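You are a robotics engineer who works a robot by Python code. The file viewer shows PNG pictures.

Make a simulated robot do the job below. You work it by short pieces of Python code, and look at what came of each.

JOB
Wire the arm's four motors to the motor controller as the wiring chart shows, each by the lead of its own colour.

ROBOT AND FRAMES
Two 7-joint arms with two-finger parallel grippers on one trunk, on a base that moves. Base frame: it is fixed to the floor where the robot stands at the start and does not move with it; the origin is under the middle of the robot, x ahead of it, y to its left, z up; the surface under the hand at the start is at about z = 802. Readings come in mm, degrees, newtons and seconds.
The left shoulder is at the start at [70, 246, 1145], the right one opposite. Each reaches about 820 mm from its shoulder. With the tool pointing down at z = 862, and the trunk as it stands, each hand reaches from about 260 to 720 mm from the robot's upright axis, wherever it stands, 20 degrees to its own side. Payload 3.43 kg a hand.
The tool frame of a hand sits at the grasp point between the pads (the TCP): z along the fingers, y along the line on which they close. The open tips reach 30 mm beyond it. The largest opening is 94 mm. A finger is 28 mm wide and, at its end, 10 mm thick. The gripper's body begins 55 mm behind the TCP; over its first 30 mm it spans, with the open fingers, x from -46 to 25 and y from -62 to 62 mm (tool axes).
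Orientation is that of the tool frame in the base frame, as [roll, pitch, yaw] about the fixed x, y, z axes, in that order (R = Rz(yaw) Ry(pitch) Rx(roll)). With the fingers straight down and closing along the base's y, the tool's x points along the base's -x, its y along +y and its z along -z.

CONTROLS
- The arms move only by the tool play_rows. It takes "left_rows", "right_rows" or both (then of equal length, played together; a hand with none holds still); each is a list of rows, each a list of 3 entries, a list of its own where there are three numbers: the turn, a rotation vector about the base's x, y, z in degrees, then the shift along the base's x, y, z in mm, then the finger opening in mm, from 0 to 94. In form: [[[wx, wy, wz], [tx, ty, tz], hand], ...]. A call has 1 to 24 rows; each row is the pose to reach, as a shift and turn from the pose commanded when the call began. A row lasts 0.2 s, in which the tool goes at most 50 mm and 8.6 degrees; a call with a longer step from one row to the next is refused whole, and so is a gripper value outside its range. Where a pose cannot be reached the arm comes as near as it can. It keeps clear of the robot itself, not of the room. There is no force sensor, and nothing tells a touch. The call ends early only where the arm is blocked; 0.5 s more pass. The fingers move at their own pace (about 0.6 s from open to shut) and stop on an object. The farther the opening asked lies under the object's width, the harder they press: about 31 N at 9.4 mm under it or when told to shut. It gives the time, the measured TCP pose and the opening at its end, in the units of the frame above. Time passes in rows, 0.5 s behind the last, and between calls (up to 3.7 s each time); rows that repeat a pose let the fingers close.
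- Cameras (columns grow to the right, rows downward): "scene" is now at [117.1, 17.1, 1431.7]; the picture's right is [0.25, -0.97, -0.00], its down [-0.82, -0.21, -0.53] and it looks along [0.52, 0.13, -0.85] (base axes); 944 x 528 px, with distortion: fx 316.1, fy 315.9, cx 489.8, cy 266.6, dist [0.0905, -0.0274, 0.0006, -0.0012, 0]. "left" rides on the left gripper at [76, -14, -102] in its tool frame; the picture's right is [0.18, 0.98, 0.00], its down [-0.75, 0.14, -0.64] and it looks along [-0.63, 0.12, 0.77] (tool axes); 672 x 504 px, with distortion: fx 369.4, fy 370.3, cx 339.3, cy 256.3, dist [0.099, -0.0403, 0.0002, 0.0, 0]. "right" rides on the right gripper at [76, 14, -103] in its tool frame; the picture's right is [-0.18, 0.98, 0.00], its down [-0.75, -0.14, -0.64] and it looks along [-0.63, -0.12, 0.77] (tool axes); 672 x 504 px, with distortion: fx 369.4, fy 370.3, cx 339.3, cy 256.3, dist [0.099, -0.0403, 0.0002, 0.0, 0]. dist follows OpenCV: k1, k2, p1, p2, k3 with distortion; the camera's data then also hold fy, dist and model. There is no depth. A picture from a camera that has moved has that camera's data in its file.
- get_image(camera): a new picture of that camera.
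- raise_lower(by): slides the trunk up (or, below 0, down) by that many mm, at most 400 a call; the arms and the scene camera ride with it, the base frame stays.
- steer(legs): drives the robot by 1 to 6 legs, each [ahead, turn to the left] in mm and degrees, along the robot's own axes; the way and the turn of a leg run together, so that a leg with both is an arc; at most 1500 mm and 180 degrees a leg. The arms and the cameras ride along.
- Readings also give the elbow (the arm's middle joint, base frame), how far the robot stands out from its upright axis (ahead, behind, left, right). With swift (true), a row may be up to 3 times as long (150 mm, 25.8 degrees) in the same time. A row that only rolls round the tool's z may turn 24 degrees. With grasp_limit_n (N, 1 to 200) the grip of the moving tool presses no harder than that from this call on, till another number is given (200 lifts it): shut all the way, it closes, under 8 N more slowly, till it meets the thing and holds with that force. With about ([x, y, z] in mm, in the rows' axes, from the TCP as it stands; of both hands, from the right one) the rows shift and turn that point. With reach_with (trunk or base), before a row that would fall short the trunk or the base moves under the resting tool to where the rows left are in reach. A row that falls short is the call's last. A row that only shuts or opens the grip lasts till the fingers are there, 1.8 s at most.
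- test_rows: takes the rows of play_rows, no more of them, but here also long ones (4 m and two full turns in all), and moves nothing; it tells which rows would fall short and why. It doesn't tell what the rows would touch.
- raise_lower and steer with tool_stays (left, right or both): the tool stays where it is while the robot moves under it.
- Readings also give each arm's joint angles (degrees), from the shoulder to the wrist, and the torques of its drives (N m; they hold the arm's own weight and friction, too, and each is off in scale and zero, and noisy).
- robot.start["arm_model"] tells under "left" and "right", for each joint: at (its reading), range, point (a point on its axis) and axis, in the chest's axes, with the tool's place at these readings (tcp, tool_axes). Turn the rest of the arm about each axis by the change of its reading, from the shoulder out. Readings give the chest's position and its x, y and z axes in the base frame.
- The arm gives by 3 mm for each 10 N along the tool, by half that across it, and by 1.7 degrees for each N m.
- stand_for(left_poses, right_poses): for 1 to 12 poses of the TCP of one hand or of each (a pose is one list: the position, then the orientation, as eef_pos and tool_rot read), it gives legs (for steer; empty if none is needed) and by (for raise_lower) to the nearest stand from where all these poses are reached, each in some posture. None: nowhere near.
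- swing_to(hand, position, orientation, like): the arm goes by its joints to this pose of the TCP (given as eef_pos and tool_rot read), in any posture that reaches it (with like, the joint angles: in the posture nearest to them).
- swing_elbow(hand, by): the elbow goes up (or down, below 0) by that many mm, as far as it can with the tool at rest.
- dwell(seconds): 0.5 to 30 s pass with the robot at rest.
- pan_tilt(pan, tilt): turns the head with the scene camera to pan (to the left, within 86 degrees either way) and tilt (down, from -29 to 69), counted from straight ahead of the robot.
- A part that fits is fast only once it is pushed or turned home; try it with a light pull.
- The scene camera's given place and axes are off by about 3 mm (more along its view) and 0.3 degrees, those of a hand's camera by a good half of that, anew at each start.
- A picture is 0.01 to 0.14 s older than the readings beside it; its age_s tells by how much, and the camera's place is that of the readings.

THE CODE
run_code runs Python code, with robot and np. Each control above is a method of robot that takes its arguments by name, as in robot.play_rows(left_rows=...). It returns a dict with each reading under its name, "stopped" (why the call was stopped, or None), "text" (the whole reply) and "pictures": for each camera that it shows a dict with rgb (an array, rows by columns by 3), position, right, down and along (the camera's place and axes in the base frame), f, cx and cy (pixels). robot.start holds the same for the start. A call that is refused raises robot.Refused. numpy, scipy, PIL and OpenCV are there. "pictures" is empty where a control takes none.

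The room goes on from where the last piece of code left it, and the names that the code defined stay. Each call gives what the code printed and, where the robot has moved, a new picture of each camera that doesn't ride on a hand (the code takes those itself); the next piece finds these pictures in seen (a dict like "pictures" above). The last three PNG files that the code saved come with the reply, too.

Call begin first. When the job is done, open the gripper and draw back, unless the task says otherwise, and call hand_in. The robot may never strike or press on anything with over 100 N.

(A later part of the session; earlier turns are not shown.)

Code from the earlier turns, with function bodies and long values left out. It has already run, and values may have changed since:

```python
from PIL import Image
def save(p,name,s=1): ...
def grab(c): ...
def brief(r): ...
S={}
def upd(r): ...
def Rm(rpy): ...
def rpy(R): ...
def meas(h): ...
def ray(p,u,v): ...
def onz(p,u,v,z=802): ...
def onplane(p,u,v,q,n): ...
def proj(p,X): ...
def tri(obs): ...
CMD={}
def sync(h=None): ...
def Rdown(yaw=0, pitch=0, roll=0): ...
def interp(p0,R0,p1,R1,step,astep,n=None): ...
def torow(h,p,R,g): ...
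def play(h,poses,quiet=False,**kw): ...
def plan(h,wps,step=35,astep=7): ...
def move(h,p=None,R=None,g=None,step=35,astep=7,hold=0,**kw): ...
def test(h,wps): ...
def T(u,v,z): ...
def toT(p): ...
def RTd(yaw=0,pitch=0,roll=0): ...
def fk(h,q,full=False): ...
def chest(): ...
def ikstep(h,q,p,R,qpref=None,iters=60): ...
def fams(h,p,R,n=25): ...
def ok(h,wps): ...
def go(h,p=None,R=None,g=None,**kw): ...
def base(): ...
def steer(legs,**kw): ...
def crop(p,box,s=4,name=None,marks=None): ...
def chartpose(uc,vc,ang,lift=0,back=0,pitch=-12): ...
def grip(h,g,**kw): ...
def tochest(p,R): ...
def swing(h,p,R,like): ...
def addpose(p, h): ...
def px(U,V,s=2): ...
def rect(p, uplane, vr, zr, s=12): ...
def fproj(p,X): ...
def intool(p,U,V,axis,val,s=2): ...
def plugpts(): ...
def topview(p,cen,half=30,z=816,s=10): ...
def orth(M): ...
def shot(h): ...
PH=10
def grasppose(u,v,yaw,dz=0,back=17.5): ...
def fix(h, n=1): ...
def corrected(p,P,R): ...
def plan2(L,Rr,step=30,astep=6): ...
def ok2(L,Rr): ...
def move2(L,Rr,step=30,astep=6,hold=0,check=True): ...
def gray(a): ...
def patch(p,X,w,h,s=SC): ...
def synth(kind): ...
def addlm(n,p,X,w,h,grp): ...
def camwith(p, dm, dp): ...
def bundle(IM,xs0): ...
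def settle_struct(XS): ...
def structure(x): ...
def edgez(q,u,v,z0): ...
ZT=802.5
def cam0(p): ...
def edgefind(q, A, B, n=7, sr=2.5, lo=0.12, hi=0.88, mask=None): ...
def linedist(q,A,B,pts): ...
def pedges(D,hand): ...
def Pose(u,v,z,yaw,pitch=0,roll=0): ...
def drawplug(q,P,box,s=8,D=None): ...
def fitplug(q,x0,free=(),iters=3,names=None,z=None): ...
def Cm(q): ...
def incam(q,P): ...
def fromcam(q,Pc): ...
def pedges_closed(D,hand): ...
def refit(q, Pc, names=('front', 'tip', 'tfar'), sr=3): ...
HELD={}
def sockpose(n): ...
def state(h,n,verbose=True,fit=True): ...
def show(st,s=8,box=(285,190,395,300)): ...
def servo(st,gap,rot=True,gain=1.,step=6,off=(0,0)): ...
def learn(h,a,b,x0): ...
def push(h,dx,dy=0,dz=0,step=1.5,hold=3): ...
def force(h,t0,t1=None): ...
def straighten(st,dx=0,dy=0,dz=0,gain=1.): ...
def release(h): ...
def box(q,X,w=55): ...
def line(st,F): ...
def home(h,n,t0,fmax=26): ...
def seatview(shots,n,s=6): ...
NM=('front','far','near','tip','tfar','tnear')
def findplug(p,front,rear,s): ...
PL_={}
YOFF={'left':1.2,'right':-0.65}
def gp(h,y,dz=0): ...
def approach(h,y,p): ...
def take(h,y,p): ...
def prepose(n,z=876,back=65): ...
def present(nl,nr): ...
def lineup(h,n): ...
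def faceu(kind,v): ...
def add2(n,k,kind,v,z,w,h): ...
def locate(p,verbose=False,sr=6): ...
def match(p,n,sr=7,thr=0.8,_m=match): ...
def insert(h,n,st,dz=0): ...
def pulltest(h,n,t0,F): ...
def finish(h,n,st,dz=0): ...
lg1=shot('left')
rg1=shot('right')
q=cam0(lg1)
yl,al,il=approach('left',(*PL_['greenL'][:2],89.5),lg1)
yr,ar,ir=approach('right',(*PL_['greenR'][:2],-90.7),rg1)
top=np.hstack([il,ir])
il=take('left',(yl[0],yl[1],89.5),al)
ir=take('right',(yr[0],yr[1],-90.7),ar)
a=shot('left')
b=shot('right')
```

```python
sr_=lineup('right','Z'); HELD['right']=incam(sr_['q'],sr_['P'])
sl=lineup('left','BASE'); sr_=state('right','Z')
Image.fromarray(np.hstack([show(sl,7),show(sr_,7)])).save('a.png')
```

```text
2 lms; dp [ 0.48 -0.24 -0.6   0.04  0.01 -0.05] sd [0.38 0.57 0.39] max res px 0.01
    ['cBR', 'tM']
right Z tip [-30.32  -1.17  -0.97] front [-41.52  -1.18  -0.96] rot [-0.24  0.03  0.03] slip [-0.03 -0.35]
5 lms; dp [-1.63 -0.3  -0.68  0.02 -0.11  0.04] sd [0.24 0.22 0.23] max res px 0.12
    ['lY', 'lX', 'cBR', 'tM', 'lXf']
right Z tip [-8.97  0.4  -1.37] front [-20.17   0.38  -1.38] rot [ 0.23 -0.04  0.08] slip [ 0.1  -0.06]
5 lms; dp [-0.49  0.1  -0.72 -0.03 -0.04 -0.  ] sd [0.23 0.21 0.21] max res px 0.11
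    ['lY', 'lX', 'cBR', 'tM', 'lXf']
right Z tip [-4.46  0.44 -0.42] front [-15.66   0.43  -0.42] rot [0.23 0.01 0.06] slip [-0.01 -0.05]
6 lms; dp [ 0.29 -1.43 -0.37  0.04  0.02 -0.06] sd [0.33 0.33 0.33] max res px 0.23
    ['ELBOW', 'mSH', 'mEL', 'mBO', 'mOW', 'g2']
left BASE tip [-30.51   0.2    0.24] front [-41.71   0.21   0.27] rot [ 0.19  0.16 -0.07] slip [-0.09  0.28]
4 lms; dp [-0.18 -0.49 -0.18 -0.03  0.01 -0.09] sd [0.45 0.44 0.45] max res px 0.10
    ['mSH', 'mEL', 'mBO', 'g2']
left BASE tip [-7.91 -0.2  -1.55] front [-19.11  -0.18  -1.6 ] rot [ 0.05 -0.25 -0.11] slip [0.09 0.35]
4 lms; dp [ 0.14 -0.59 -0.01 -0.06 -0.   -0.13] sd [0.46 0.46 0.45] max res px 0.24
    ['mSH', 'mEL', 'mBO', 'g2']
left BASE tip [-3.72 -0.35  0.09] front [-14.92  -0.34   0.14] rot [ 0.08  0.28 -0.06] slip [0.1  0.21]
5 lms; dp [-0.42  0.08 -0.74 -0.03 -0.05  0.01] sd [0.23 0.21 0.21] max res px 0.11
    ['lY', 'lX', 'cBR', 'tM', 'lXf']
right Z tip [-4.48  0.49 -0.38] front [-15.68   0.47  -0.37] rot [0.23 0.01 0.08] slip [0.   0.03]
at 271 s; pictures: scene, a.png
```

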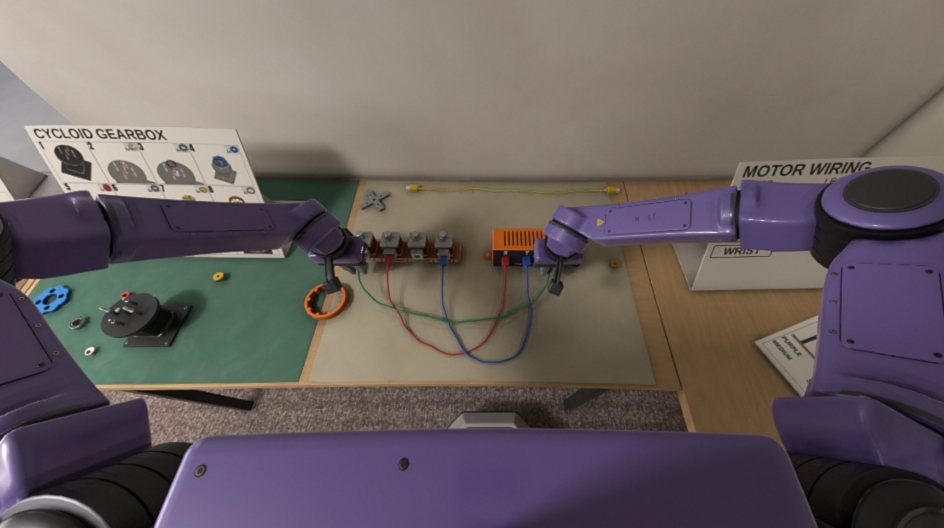

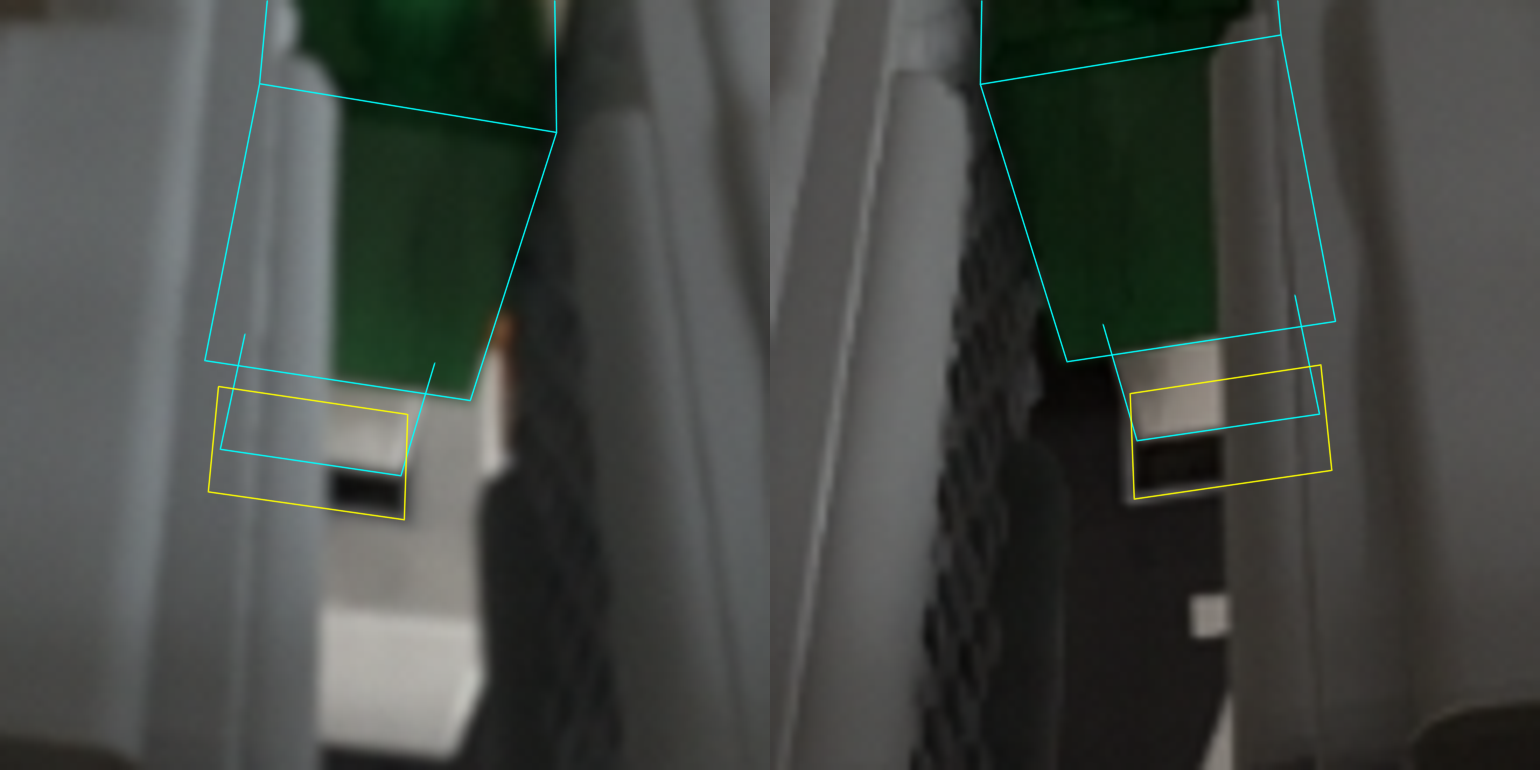

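```python
im1,good=finish('right','Z',sr_,-0.5); print(good)
if good:
    sl=state('left','BASE'); im2,good=finish('left','BASE',sl,-0.3); print(good)
    Image.fromarray(np.hstack([im2,im1])).save('a.png')
else: Image.fromarray(im1).save('a.png')
```

```text
front [-7.62 -0.26 -1.65] rot [-0.27  0.11  0.11] slip [0. 0.] F [3.5  0.71 0.71]
  front [-5.48 -0.2  -1.77] rot [-0.25  0.21  0.11] slip [0. 0.] F [5.27 1.09 0.35]
  front [-4.4  -0.08 -1.74] rot [-0.31  0.45  0.1 ] slip [0. 0.] F [ 8.87  1.48 -0.64]
  front [-3.27 -0.01 -1.66] rot [-0.31  0.63  0.06] slip [0. 0.] F [13.01  2.2  -1.65]
  front [ 0.98 -0.21 -1.72] rot [-0.19  0.57  0.28] slip [0. 0.] F [12.2   0.68 -1.68]
  front [ 1.03 -0.22 -1.71] rot [-0.14  0.93  0.28] slip [0. 0.] F [16.78  1.14 -2.86]
  front [ 1.   -0.22 -1.77] rot [-0.16 -0.09  0.23] slip [0. 0.] F [-1.93  0.21  3.16]
True
4 lms; dp [-0.4  -0.26  0.12 -0.07  0.01 -0.11] sd [0.46 0.45 0.44] max res px 0.22
    ['mSH', 'mEL', 'mBO', 'g2']
left BASE tip [-3.74 -0.36  0.02] front [-14.94  -0.35   0.08] rot [ 0.08  0.3  -0.09] slip [0.09 0.2 ]
  front [-8.39 -0.43 -0.4 ] rot [ 0.12  0.24 -0.06] slip [0. 0.] F [ 4.09 -0.41 -3.37]
  front [-6.67 -0.41 -0.33] rot [ 0.15  0.43 -0.1 ] slip [0. 0.] F [ 3.95 -0.42 -1.01]
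  front [-5.54 -0.38 -0.23] rot [ 0.16  0.64 -0.07] slip [0. 0.] F [ 9.17  0.1  -2.89]
  front [-4.31 -0.38 -0.05] rot [0.19 0.95 0.02] slip [0. 0.] F [12.03 -0.02 -2.51]
  front [-0.39 -0.32 -0.13] rot [ 0.21  0.91 -0.05] slip [0. 0.] F [11.73  0.49 -2.27]
  front [-0.33 -0.36 -0.18] rot [0.15 1.16 0.05] slip [0. 0.] F [16.68  1.18 -2.59]
  front [-0.31 -0.37 -0.36] rot [ 0.27 -0.07 -0.03] slip [0. 0.] F [-4.04 -1.55  0.12]
True
at 296 s; pictures: scene, a.png
```

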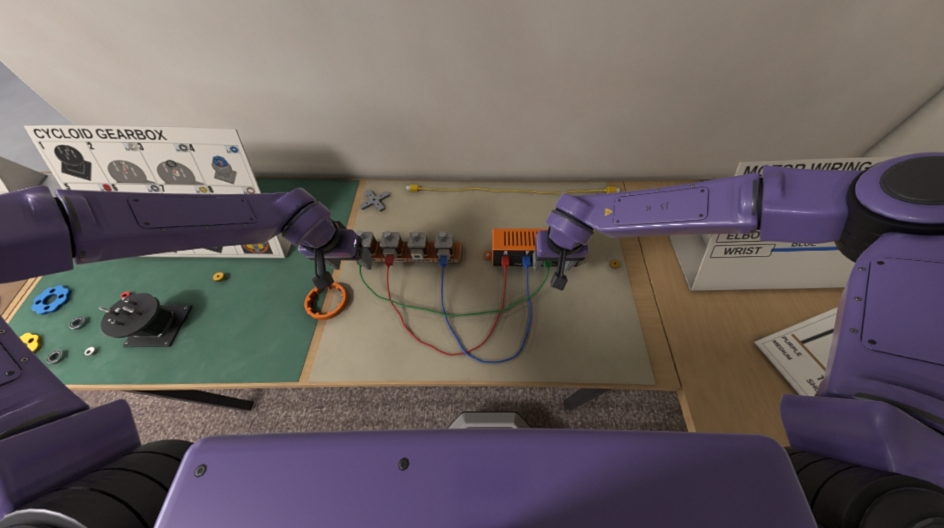

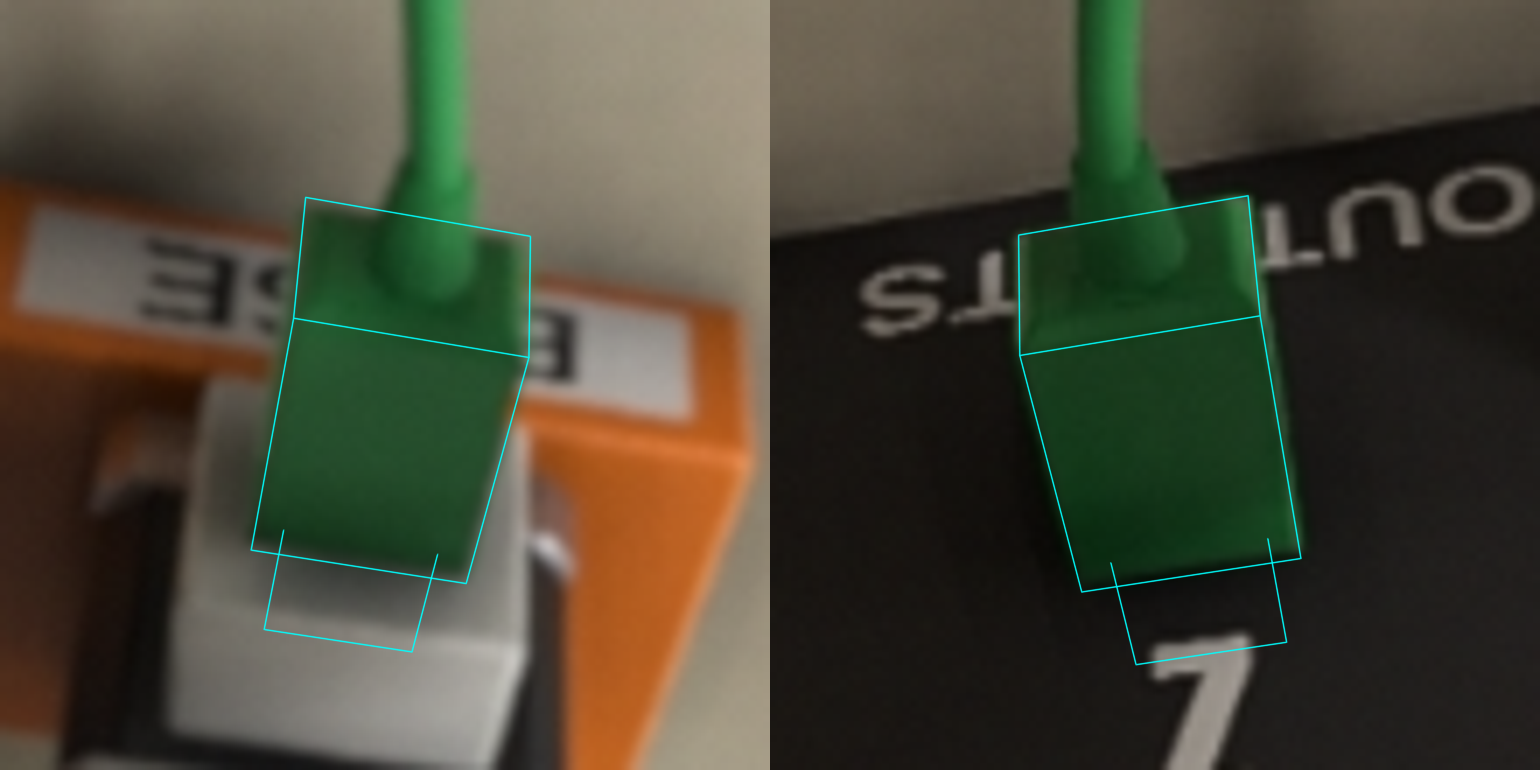

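```python
move2([(T(580,300,980),None),(T(600,250,1020),RTd(45,PH))],[(T(580,-150,980),None),(T(600,-300,1020),RTd(-45,PH))])
steer([[185,0]])
ROLL={'left':-13,'right':10}
def leanpose(h,y,back=0,du=0,dz=0):
    R=RTd(y[2],3,ROLL[h]); d=np.array([np.cos(np.radians(y[2])),np.sin(np.radians(y[2]))]); c=np.array(y[:2])-12*d
    zc=803.7+21*np.sin(np.radians(abs(ROLL[h])))+0.7
    return T(c[0]+du,c[1],zc+dz)-R[:,2]*(30+back)-R[:,1]*YOFF[h],R
YL=(904.3,232.9,89.6); YR=(896.3,-370.4,-90.5)
pl,Rl=leanpose('left',YL,back=70); pr_,Rr_=leanpose('right',YR,back=70); print(toT(Rl[:,2]),toT(Rr_[:,2]),toT(pl),toT(pr_))
move2([(pl+T(-40,0,80),Rl,36),(pl,Rl)],[(pr_+T(-40,0,80),Rr_,36),(pr_,Rr_)],step=22,hold=3)
ly1=shot('left'); ry1=shot('right'); save(ly1,'a.png',1.5); save(ry1,'b.png',1.5); print(toT(S['left_elbow']),toT(S['right_elbow']))
```

```text
left [ 601.76  249.3  1018.8 ] 60.2 [129.0, 44.4, 39.1, 111.1, 77.8, 75.2, -101.7]
right [ 600.69 -302.1  1017.8 ] 59.8 [121.6, 59.4, 49.0, 112.0, 64.2, 86.4, -111.4]
base (array([290.44,  -3.12]), -0.10000000000000142) None
[ 0.23  0.05 -0.97] [ 0.17 -0.05 -0.98] [882.86 215.94 906.7 ] [ 879.73 -353.09  906.51]
left [883.86 214.61 905.7 ] 36.1 [102.2, 32.1, 48.1, 84.3, 76.7, 58.5, -54.9]
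right [ 880.62 -352.93  904.9 ] 35.8 [97.0, 49.8, 55.9, 80.4, 74.2, 64.7, -76.0]
[ 616.52  382.42 1266.2 ] [ 568.52 -454.2  1240.6 ]
at 304 s; pictures: scene, a.png, b.png
```

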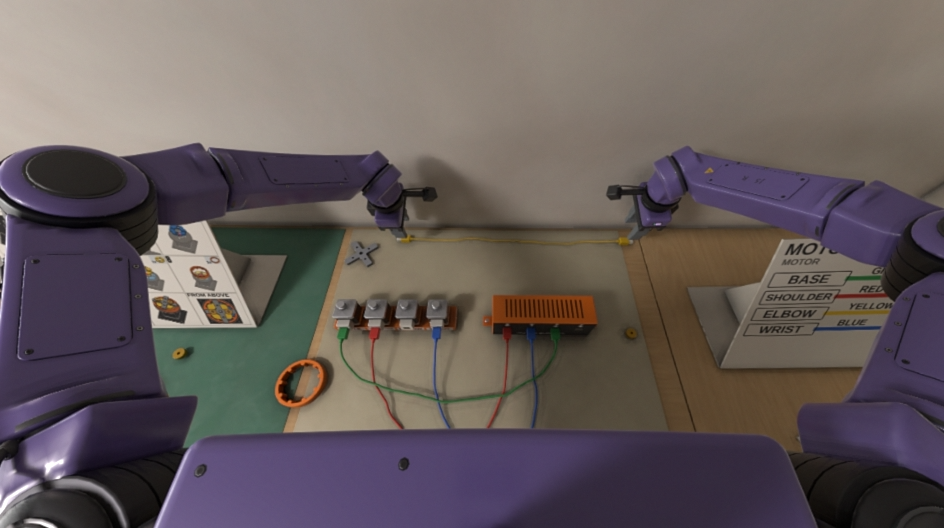

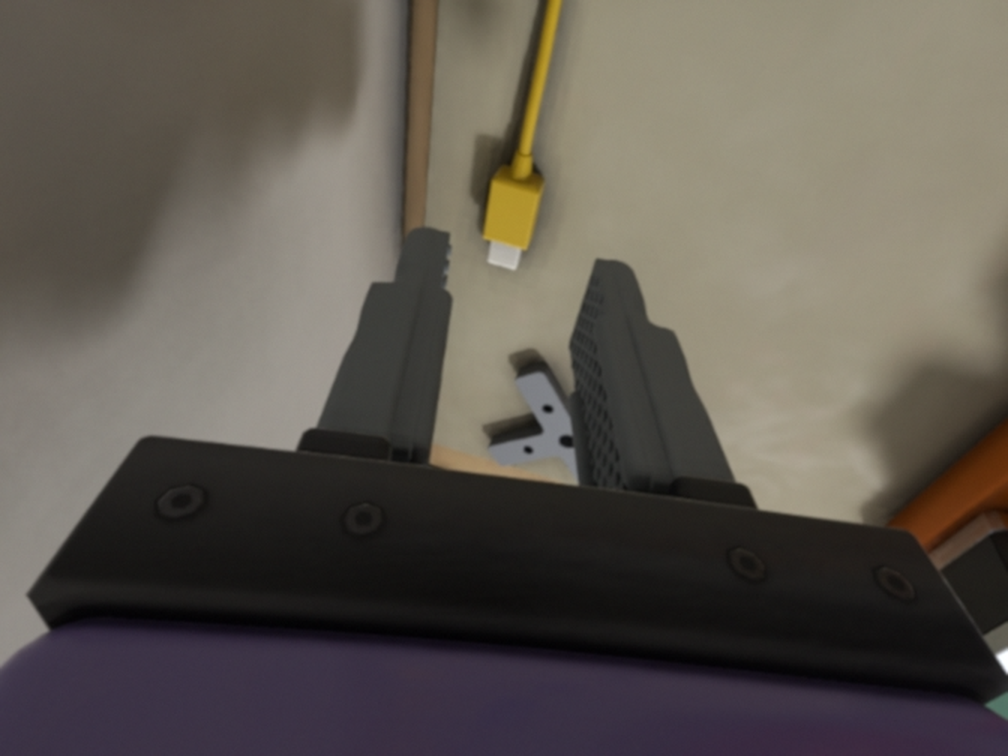

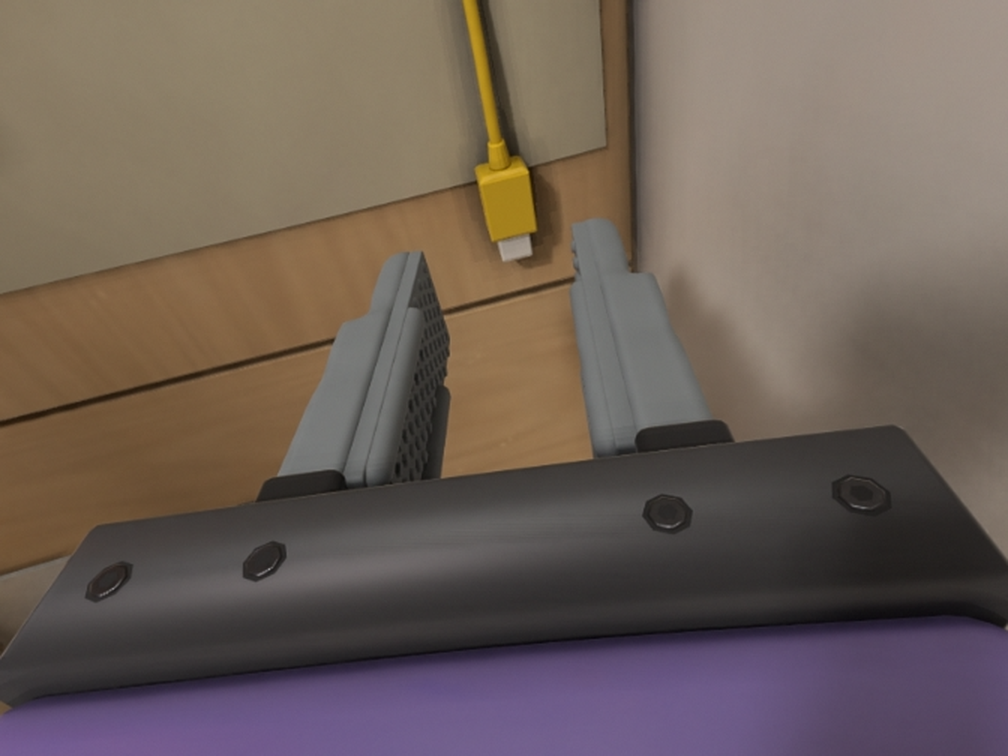

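```python
yl=findplug(ly1,(506,244),(516,187),1.5); yr=findplug(ry1,(513,235),(503,178),1.5)
print('table back edge',toT(onz(cam0(ly1),*px(408,100,1.5),ZT)),toT(onz(cam0(ry1),*px(628,100,1.5),ZT)))
YL=(yl[0],yl[1],89.6); YR=(yr[0],yr[1],-90.5)
for h,Y in(('left',YL),('right',YR)):
    p,R=leanpose(h,Y); print(h,'rail reaches u',max(toT(p+R@np.array([x,y,-55]))[0] for x in(-46,25) for y in(-52,52)))
move2([(*corrected(ly1,*leanpose('left',YL,back=14)),28)],[(*corrected(ry1,*leanpose('right',YR,back=14)),28)],step=12,hold=3)
ly2=shot('left'); ry2=shot('right'); ims=[]
Y2={}
for p,Y in((ly2,YL),(ry2,YR)):
    y2,P,D2,e=fitplug(cam0(p),Y,names=NM); print(y2,e,toT(p['tcp'])); Y2[p['hand']]=(y2[0],y2[1],Y[2]); ims.append(drawplug(cam0(p),P,(270,110,410,290),5))
Image.fromarray(np.hstack(ims)).save('a.png')
```

```text
first [903.97 232.58] 90.0 fit [904.62 232.38  90.88] rms 0.70
first [ 894.76 -371.15] -91.2 fit [ 894.84 -371.31  -90.21] rms 0.88
table back edge [948.88 196.83 802.5 ] [ 943.79 -341.34  802.5 ]
left rail reaches u 937.5413536943255
right rail reaches u 932.2977542217639
left [897.03 219.93 852.  ] 28.1 [93.9, 28.7, 48.6, 75.6, 76.7, 53.3, -54.4]
right [ 888.96 -354.68  851.1 ] 28.1 [89.1, 45.1, 56.6, 72.0, 76.4, 58.6, -76.6]
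[904.95 233.78  90.66] 0.67105618823902 [896.96 219.05 852.95]
[ 895.17 -370.66  -90.66] 0.6981260625352828 [ 888.34 -355.93  850.78]
at 306 s; pictures: scene, a.png
```

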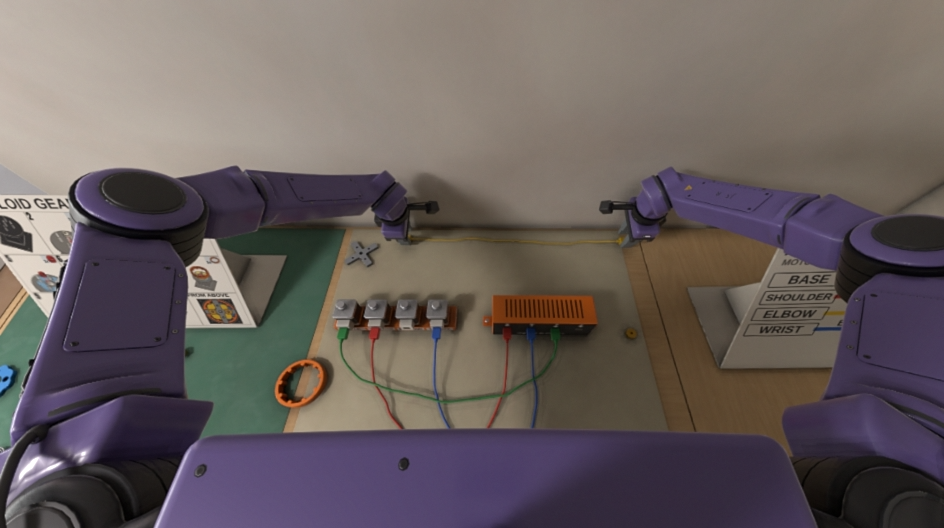

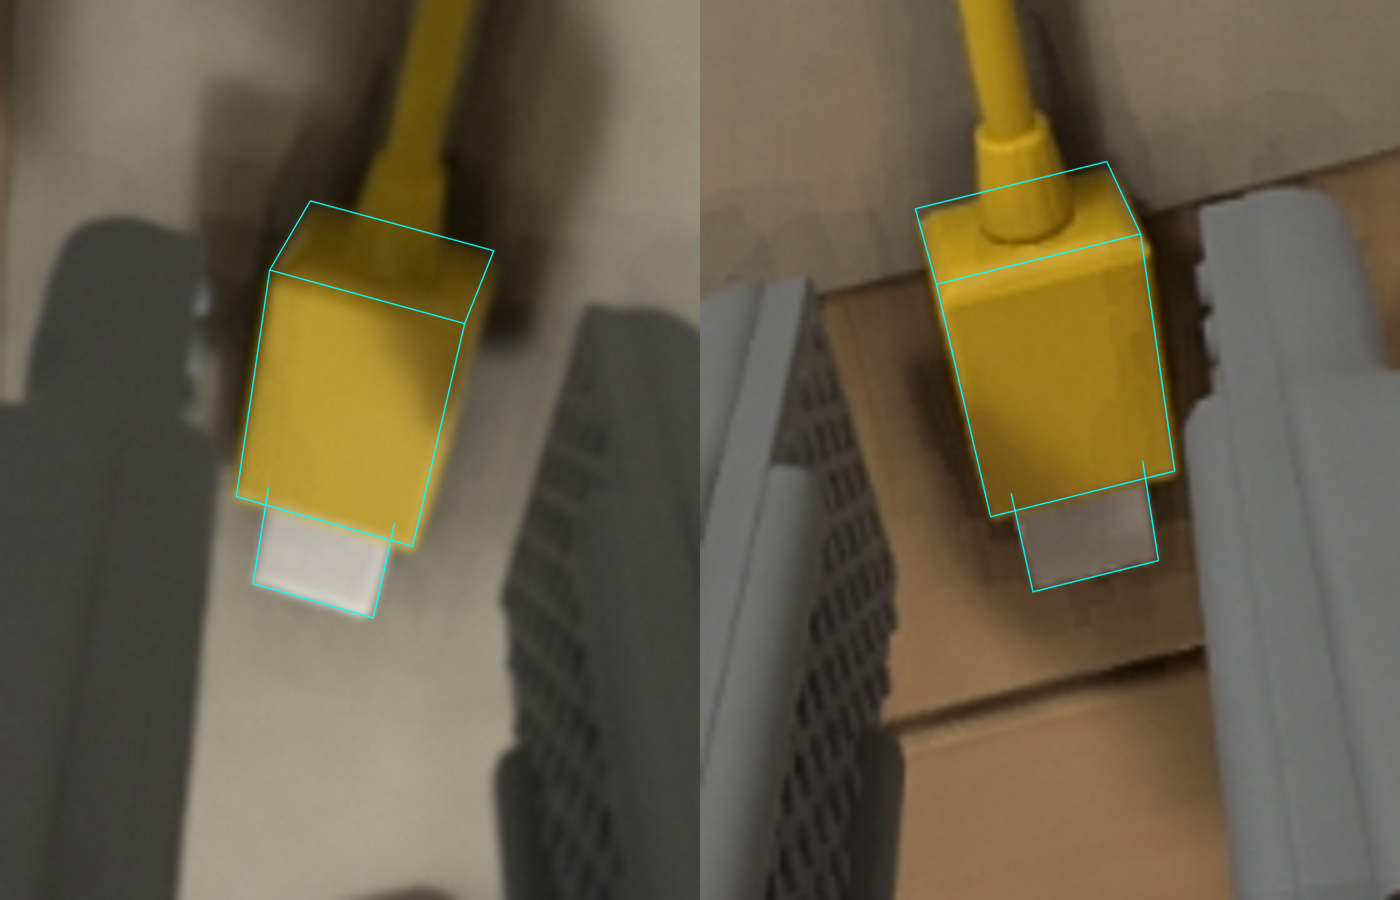

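```python
move2([(*corrected(ly2,*leanpose('left',Y2['left'])),26)],[(*corrected(ry2,*leanpose('right',Y2['right'])),26)],step=5,hold=2)
for h in('left','right'):
    grip(h,0,grasp_limit_n=14); play(h,[tuple(CMD[h])]*2)
move2([(CMD['left'][0]+T(-6,-2,12),None)],[(CMD['right'][0]+T(-6,2,12),None)],step=5,hold=2)
a=shot('left'); b=shot('right'); Image.fromarray(np.hstack([crop(a,(270,110,410,290),5),crop(b,(270,110,410,290),5)])).save('a.png')
```

```text
left [898.6 219.7 837.5] 26.3 [91.7, 27.4, 48.7, 72.8, 76.9, 52.5, -54.9]
right [ 891.56 -357.27  837.1 ] 25.7 [87.0, 44.2, 57.2, 69.8, 77.3, 56.8, -76.3]
left at [923.2  57.  837.3] err [ 2.46 -2.26 -0.56] ang 0.4 grip 17.6 t 307.8
left at [923.2  56.9 837.2] err [ 2.46 -2.36 -0.66] ang 0.4 grip 17.6 t 308.3
right at [ 814.5 -509.7  836.9] err [ 2.34  0.3  -3.3 ] ang 0.5 grip 17.3 t 309.2
right at [ 814.5 -509.7  836.9] err [ 2.34  0.3  -3.3 ] ang 0.5 grip 17.3 t 309.7
left [892.35 218.27 848.4 ] 17.6 [94.0, 28.6, 48.1, 76.4, 75.9, 53.4, -53.3]
right [ 885.34 -356.05  850.2 ] 17.3 [89.1, 45.8, 56.5, 73.1, 76.0, 57.9, -75.0]
at 311 s; pictures: scene, a.png
```

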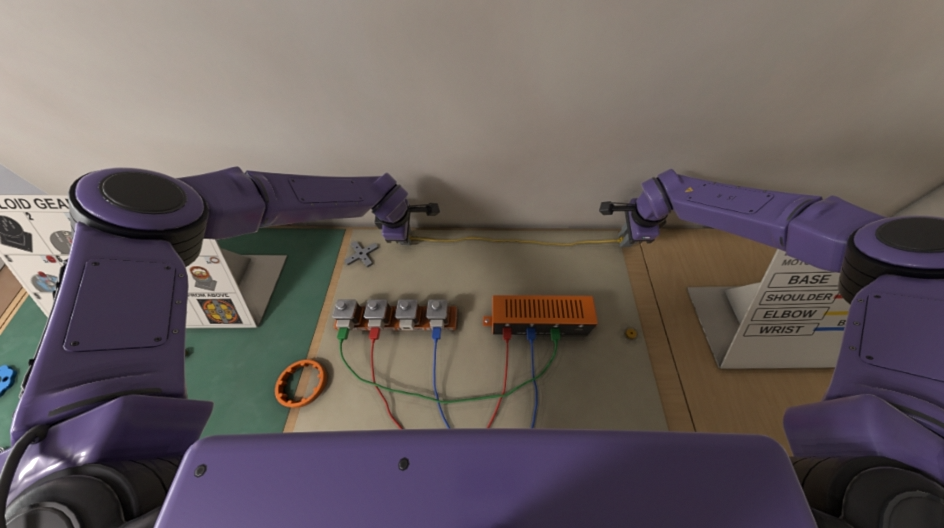

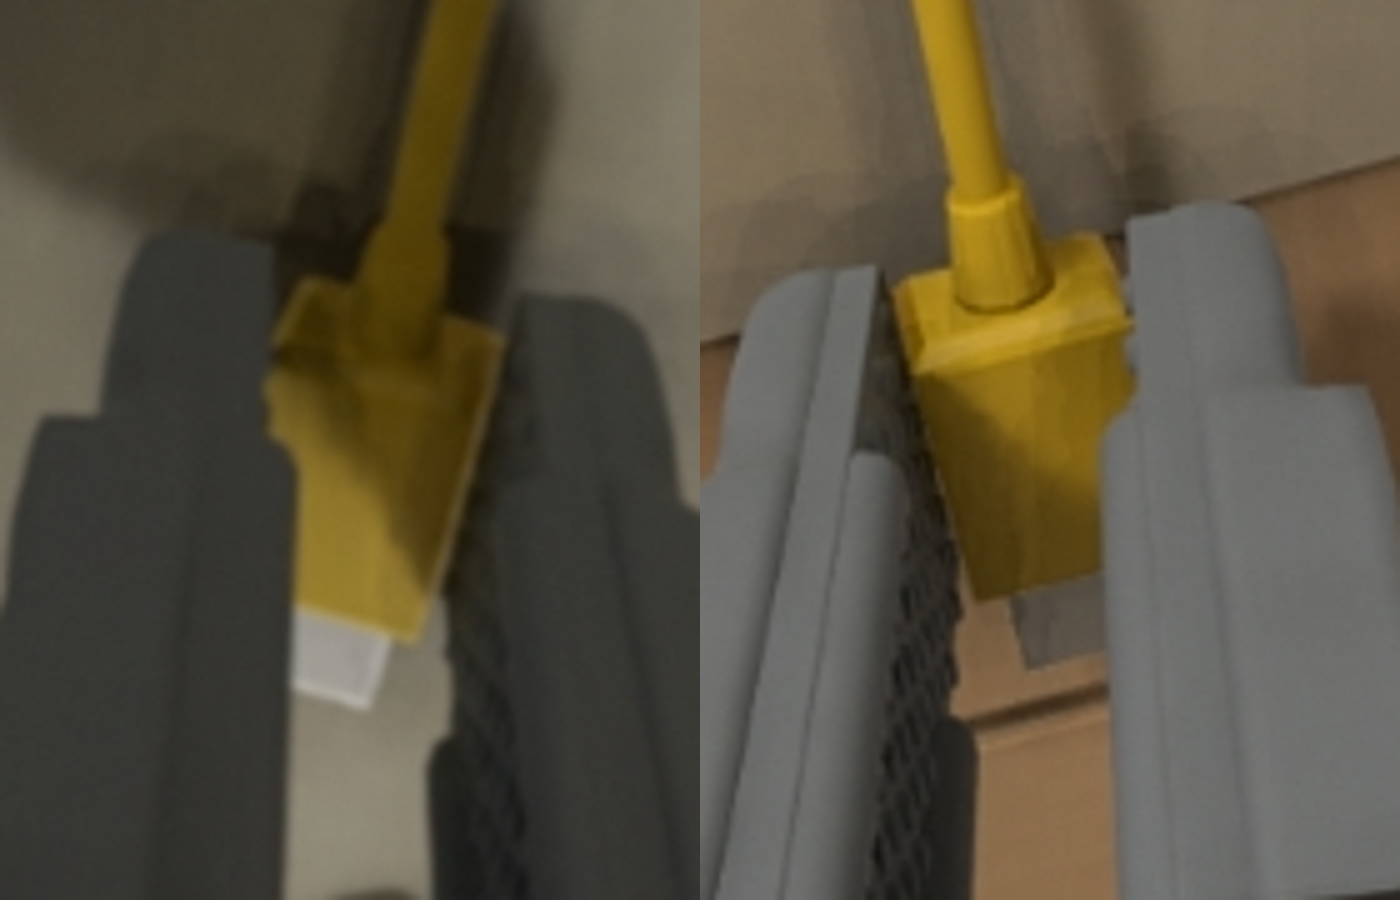

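```python
move2([(CMD['left'][0]+T(-10,-2,40),None),(CMD['left'][0]+T(-80,-2,40),None),(CMD['left'][0]+T(-70,0,5),None)],[(CMD['right'][0]+T(-10,2,40),None),(CMD['right'][0]+T(-75,2,40),None),(CMD['right'][0]+T(-65,0,5),None)],step=12)
move2([(CMD['left'][0]+T(0,0,-16.5),None)],[(CMD['right'][0]+T(0,0,-16.5),None)],step=4,hold=2)
for h in('left','right'): grip(h,28,grasp_limit_n=200)
move2([(CMD['left'][0]-CMD['left'][1][:,2]*25,None),(T(828,207,890),RTd(89.6,PH),40)],[(CMD['right'][0]-CMD['right'][1][:,2]*25,None),(T(824,-345,890),RTd(-90.5,PH),40)],step=12,hold=3)
ly3=shot('left'); ry3=shot('right'); save(ly3,'a.png',1.5); save(ry3,'b.png',1.5)
```

```text
left [823.28 218.14 853.3 ] 17.6 [100.5, 35.6, 43.1, 96.0, 64.5, 52.7, -37.8]
right [ 821.63 -356.03  856.2 ] 17.3 [95.6, 56.3, 51.0, 92.0, 66.6, 57.7, -64.6]
left [822.04 219.95 837.6 ] 17.6 [98.2, 34.8, 43.0, 94.2, 63.7, 51.2, -36.7]
right [ 820.   -356.02  838.8 ] 17.3 [93.1, 55.0, 51.0, 90.1, 66.7, 55.3, -63.6]
left at [848.1  70.3 837.7] err [ 2.51 -0.45 -0.66] ang 0.4 grip 27.8 t 316.4
right at [ 743.8 -496.   838.9] err [ 1.16 -0.54 -1.8 ] ang 0.3 grip 28.0 t 317.0
left [831.54 206.72 889.3 ] 39.6 [102.9, 26.8, 44.6, 85.6, 81.0, 70.7, -57.8]
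right [ 826.73 -344.85  889.5 ] 40.3 [100.7, 47.4, 48.6, 86.8, 70.9, 74.4, -72.1]
at 319 s; pictures: scene, a.png, b.png
```

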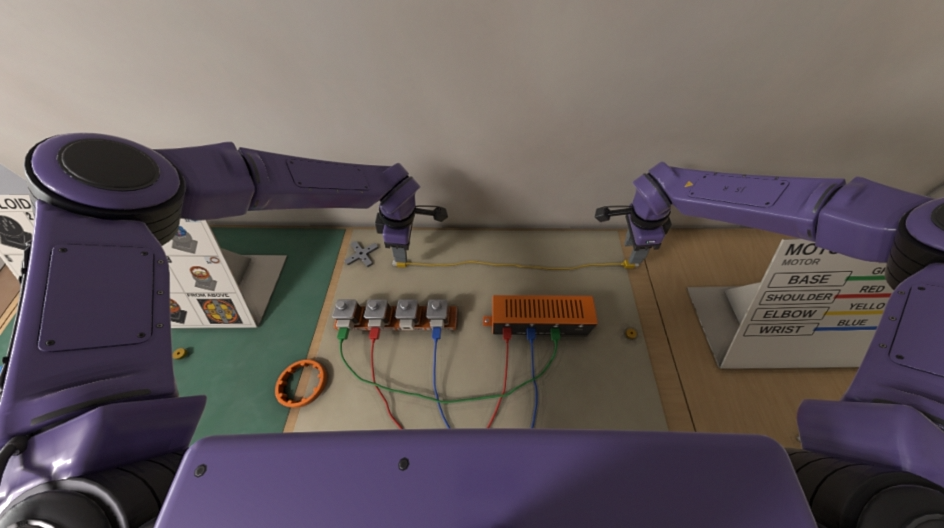

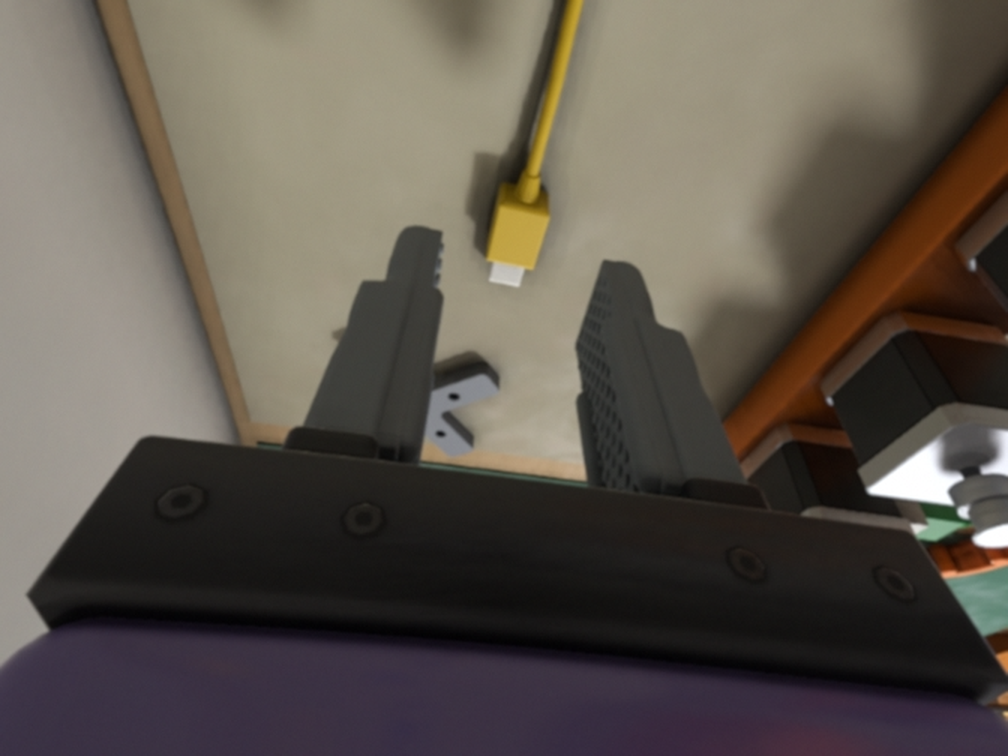

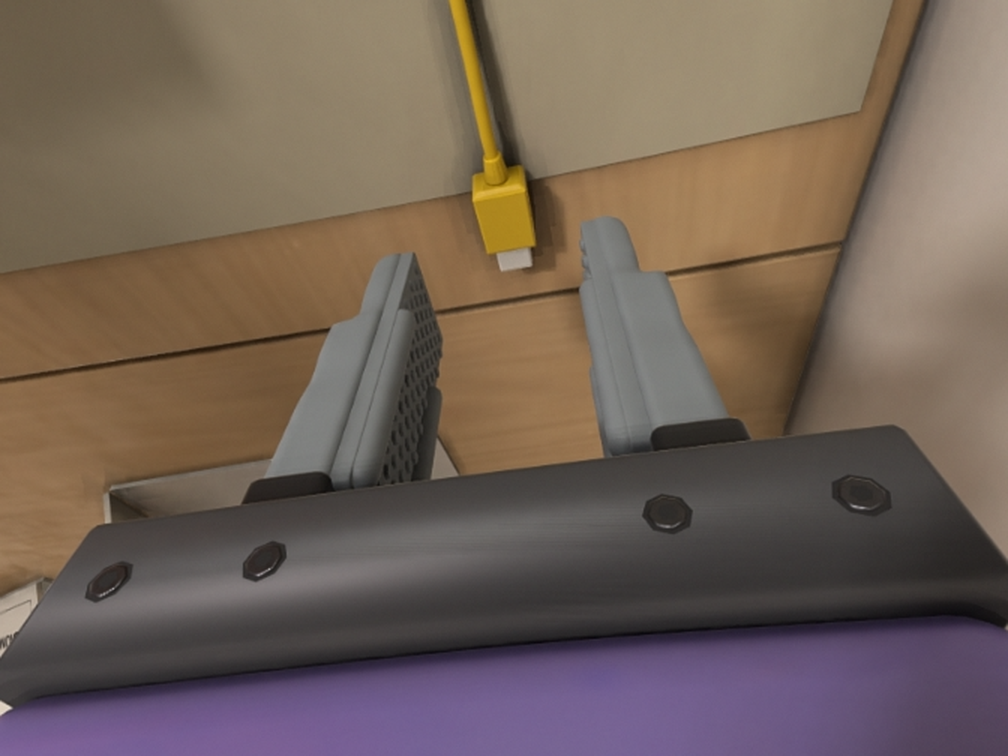

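```python
y1=findplug(ly3,(510,264),(523,206),1.5); y2=findplug(ry3,(511,250),(500,193),1.5)
yl,al,il=approach('left',y1,ly3); yr,ar,ir=approach('right',y2,ry3)
top=np.hstack([il,ir]); Image.fromarray(top).resize((1050,675)).save('a.png')
assert np.abs(yl[:2]-y1[:2]).max()<3 and np.abs(yr[:2]-y2[:2]).max()<3
il=take('left',(yl[0],yl[1],(yl[2]+y1[2])/2),al); ir=take('right',(yr[0],yr[1],(yr[2]+y2[2])/2),ar)
Image.fromarray(np.hstack([il,ir])).save('b.png')
```

```text
first [828.31 233.09] 89.9 fit [828.32 233.09  87.4 ] rms 0.40
first [ 824.37 -369.48] -91.8 fit [ 824.73 -368.78  -92.09] rms 0.94
left [826.5  231.93  87.74] rms 0.40 tcp [827.89 210.32 846.28]
right [ 825.07 -368.37  -92.51] rms 0.77 tcp [ 826.35 -346.02  846.42]
left tcp [827.73 209.98 836.47] [826.41 210.15 835.42] grip 15.9
left on table [826.93 232.81  87.4   11.36] rms 0.26 cam z 922.6
  shift at closing [0.97 0.25] rms 0.42
  axis in tool [-0.98 -0.    0.17] origin in tool [-18.8    1.42  30.36]
right tcp [ 826.46 -346.59  836.64] [ 825.83 -346.64  835.69] grip 16.0
right on table [ 824.47 -368.47  -92.68   11.91] rms 0.64 cam z 923.8
  shift at closing [ 0.38 -0.04] rms 0.71
  axis in tool [-0.99  0.    0.17] origin in tool [-17.81  -0.88  30.05]
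at 327 s; pictures: scene, a.png, b.png
```

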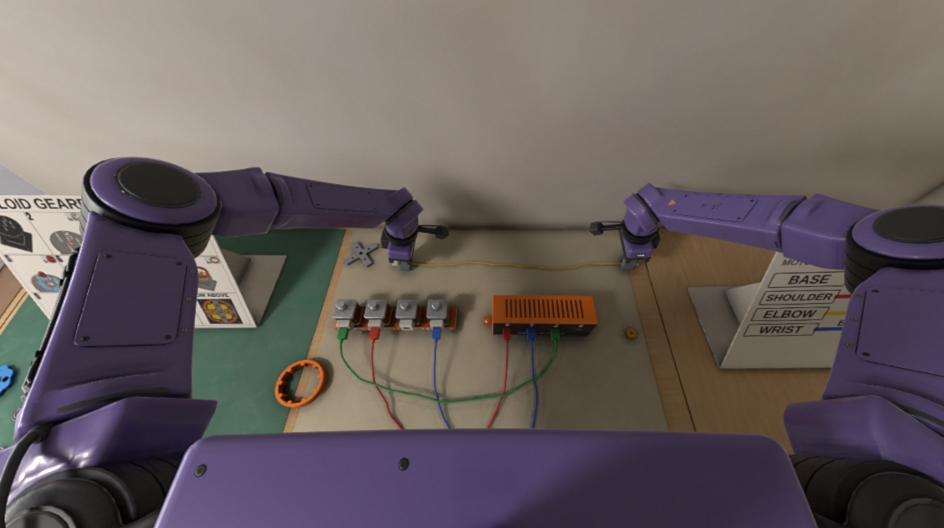

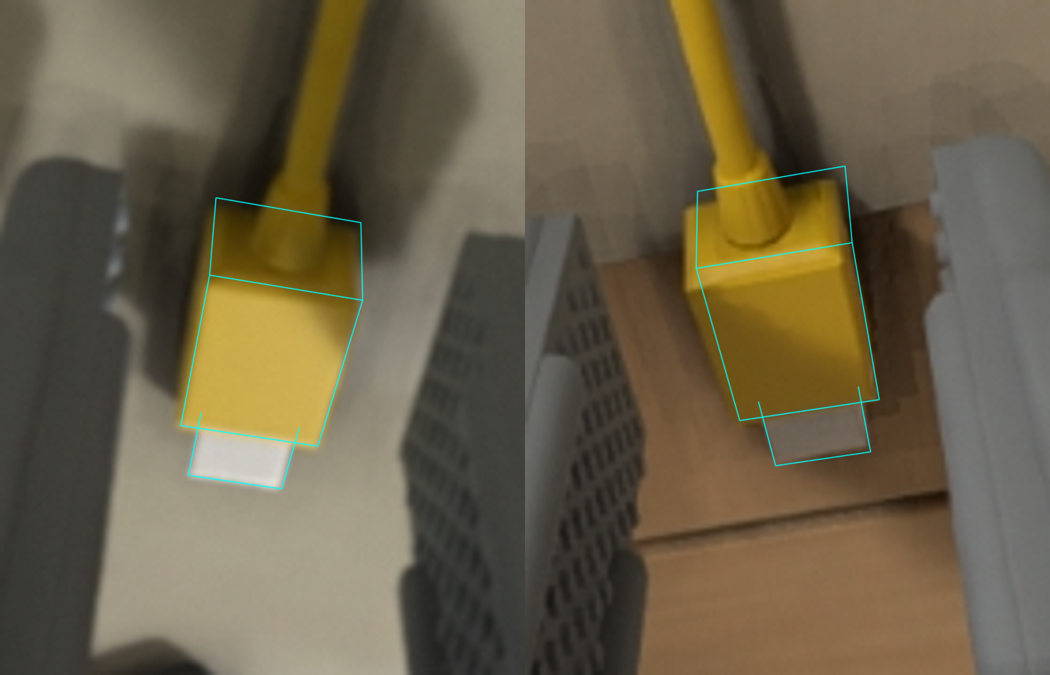

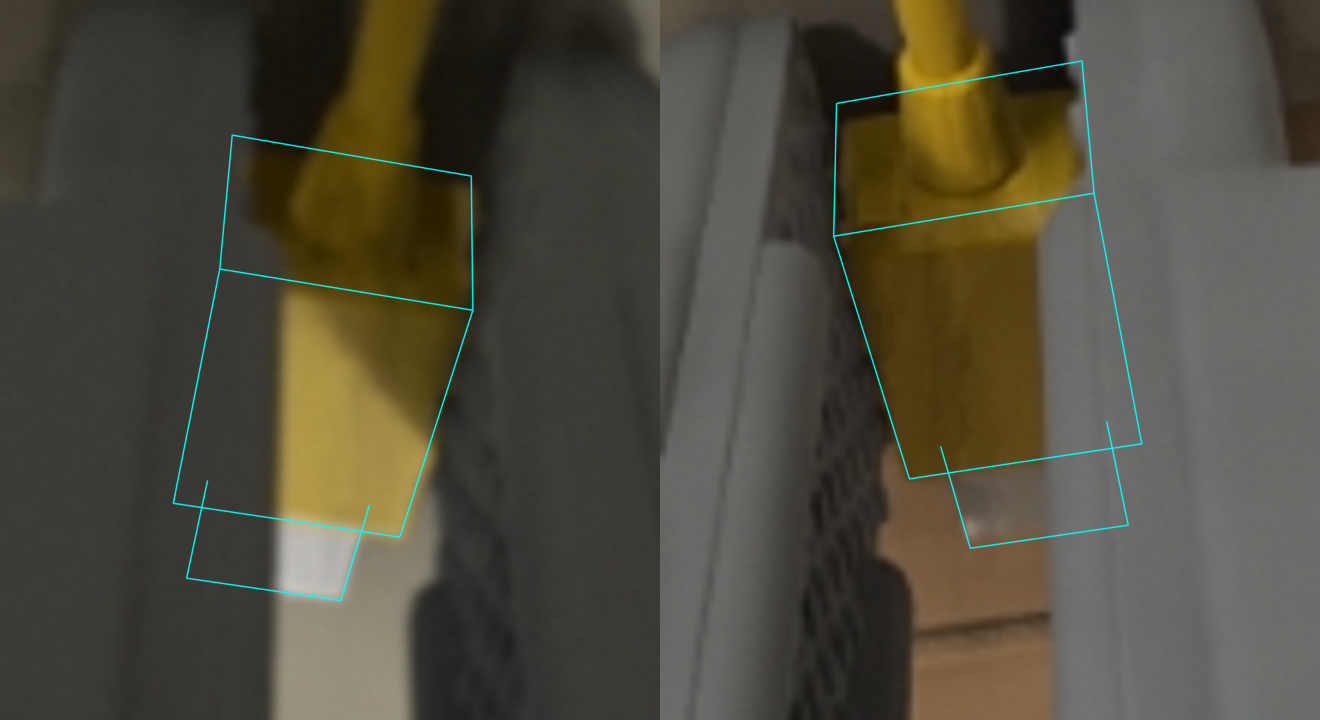

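```python
move2([(T(825,197,900),None),(T(790,190,1060),RTd(80,PH))],[(T(822,-334,900),None),(T(790,-325,1060),RTd(-80,PH))],step=20)
steer([[-182,0]])
move2([(T(530,195,1060),RTd(50,PH))],[(T(530,-265,1060),RTd(-50,PH))],step=22)
present('ELBOW','E')
a=shot('left'); b=shot('right'); Image.fromarray(np.hstack([a['rgb'],b['rgb']])).save('a.png')
for p in (a,b): locate(p,True)
qa,qb=cam0(a),cam0(b)
Image.fromarray(np.hstack([drawplug(qa,fromcam(qa,HELD['left']),(295,165,385,270),8),drawplug(qb,fromcam(qb,HELD['right']),(295,165,385,270),8)])).save('b.png')
```

```text
left [ 791.72  189.7  1059.7 ] 15.9 [126.6, 33.5, 47.1, 103.3, 84.7, 86.4, -70.2]
right [ 791.9  -325.21 1059.  ] 16.0 [125.2, 57.5, 48.9, 105.4, 67.3, 96.6, -87.8]
base (array([114.1 ,  -3.96]), -0.3000000000000007) None
left [ 532.04  194.08 1060.  ] 15.9 [136.4, 44.4, 43.4, 126.7, 77.8, 81.6, -85.1]
right [ 532.95 -266.13 1060.1 ] 15.9 [132.1, 63.1, 47.0, 128.1, 63.4, 94.6, -100.1]
left [575.89 177.38 874.4 ] 15.9 [107.2, 35.1, 39.1, 110.8, 62.7, 52.0, -115.2]
right [ 571.14 -197.18  876.1 ] 15.9 [100.9, 44.0, 47.0, 111.8, 56.1, 59.7, -121.7]
2 lms; dp [-0.05 -1.25  0.38 -0.03 -0.02 -0.07] sd [0.51 0.54 0.51] max res px 0.01
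    ['mWR', 'g4']
4 lms; dp [-0.28 -0.58 -1.23 -0.01  0.01  0.08] sd [0.34 0.42 0.33] max res px 0.08
    ['tTO', 'tRO', 'tPU', 'lY']
at 339 s; pictures: scene, a.png, b.png
```

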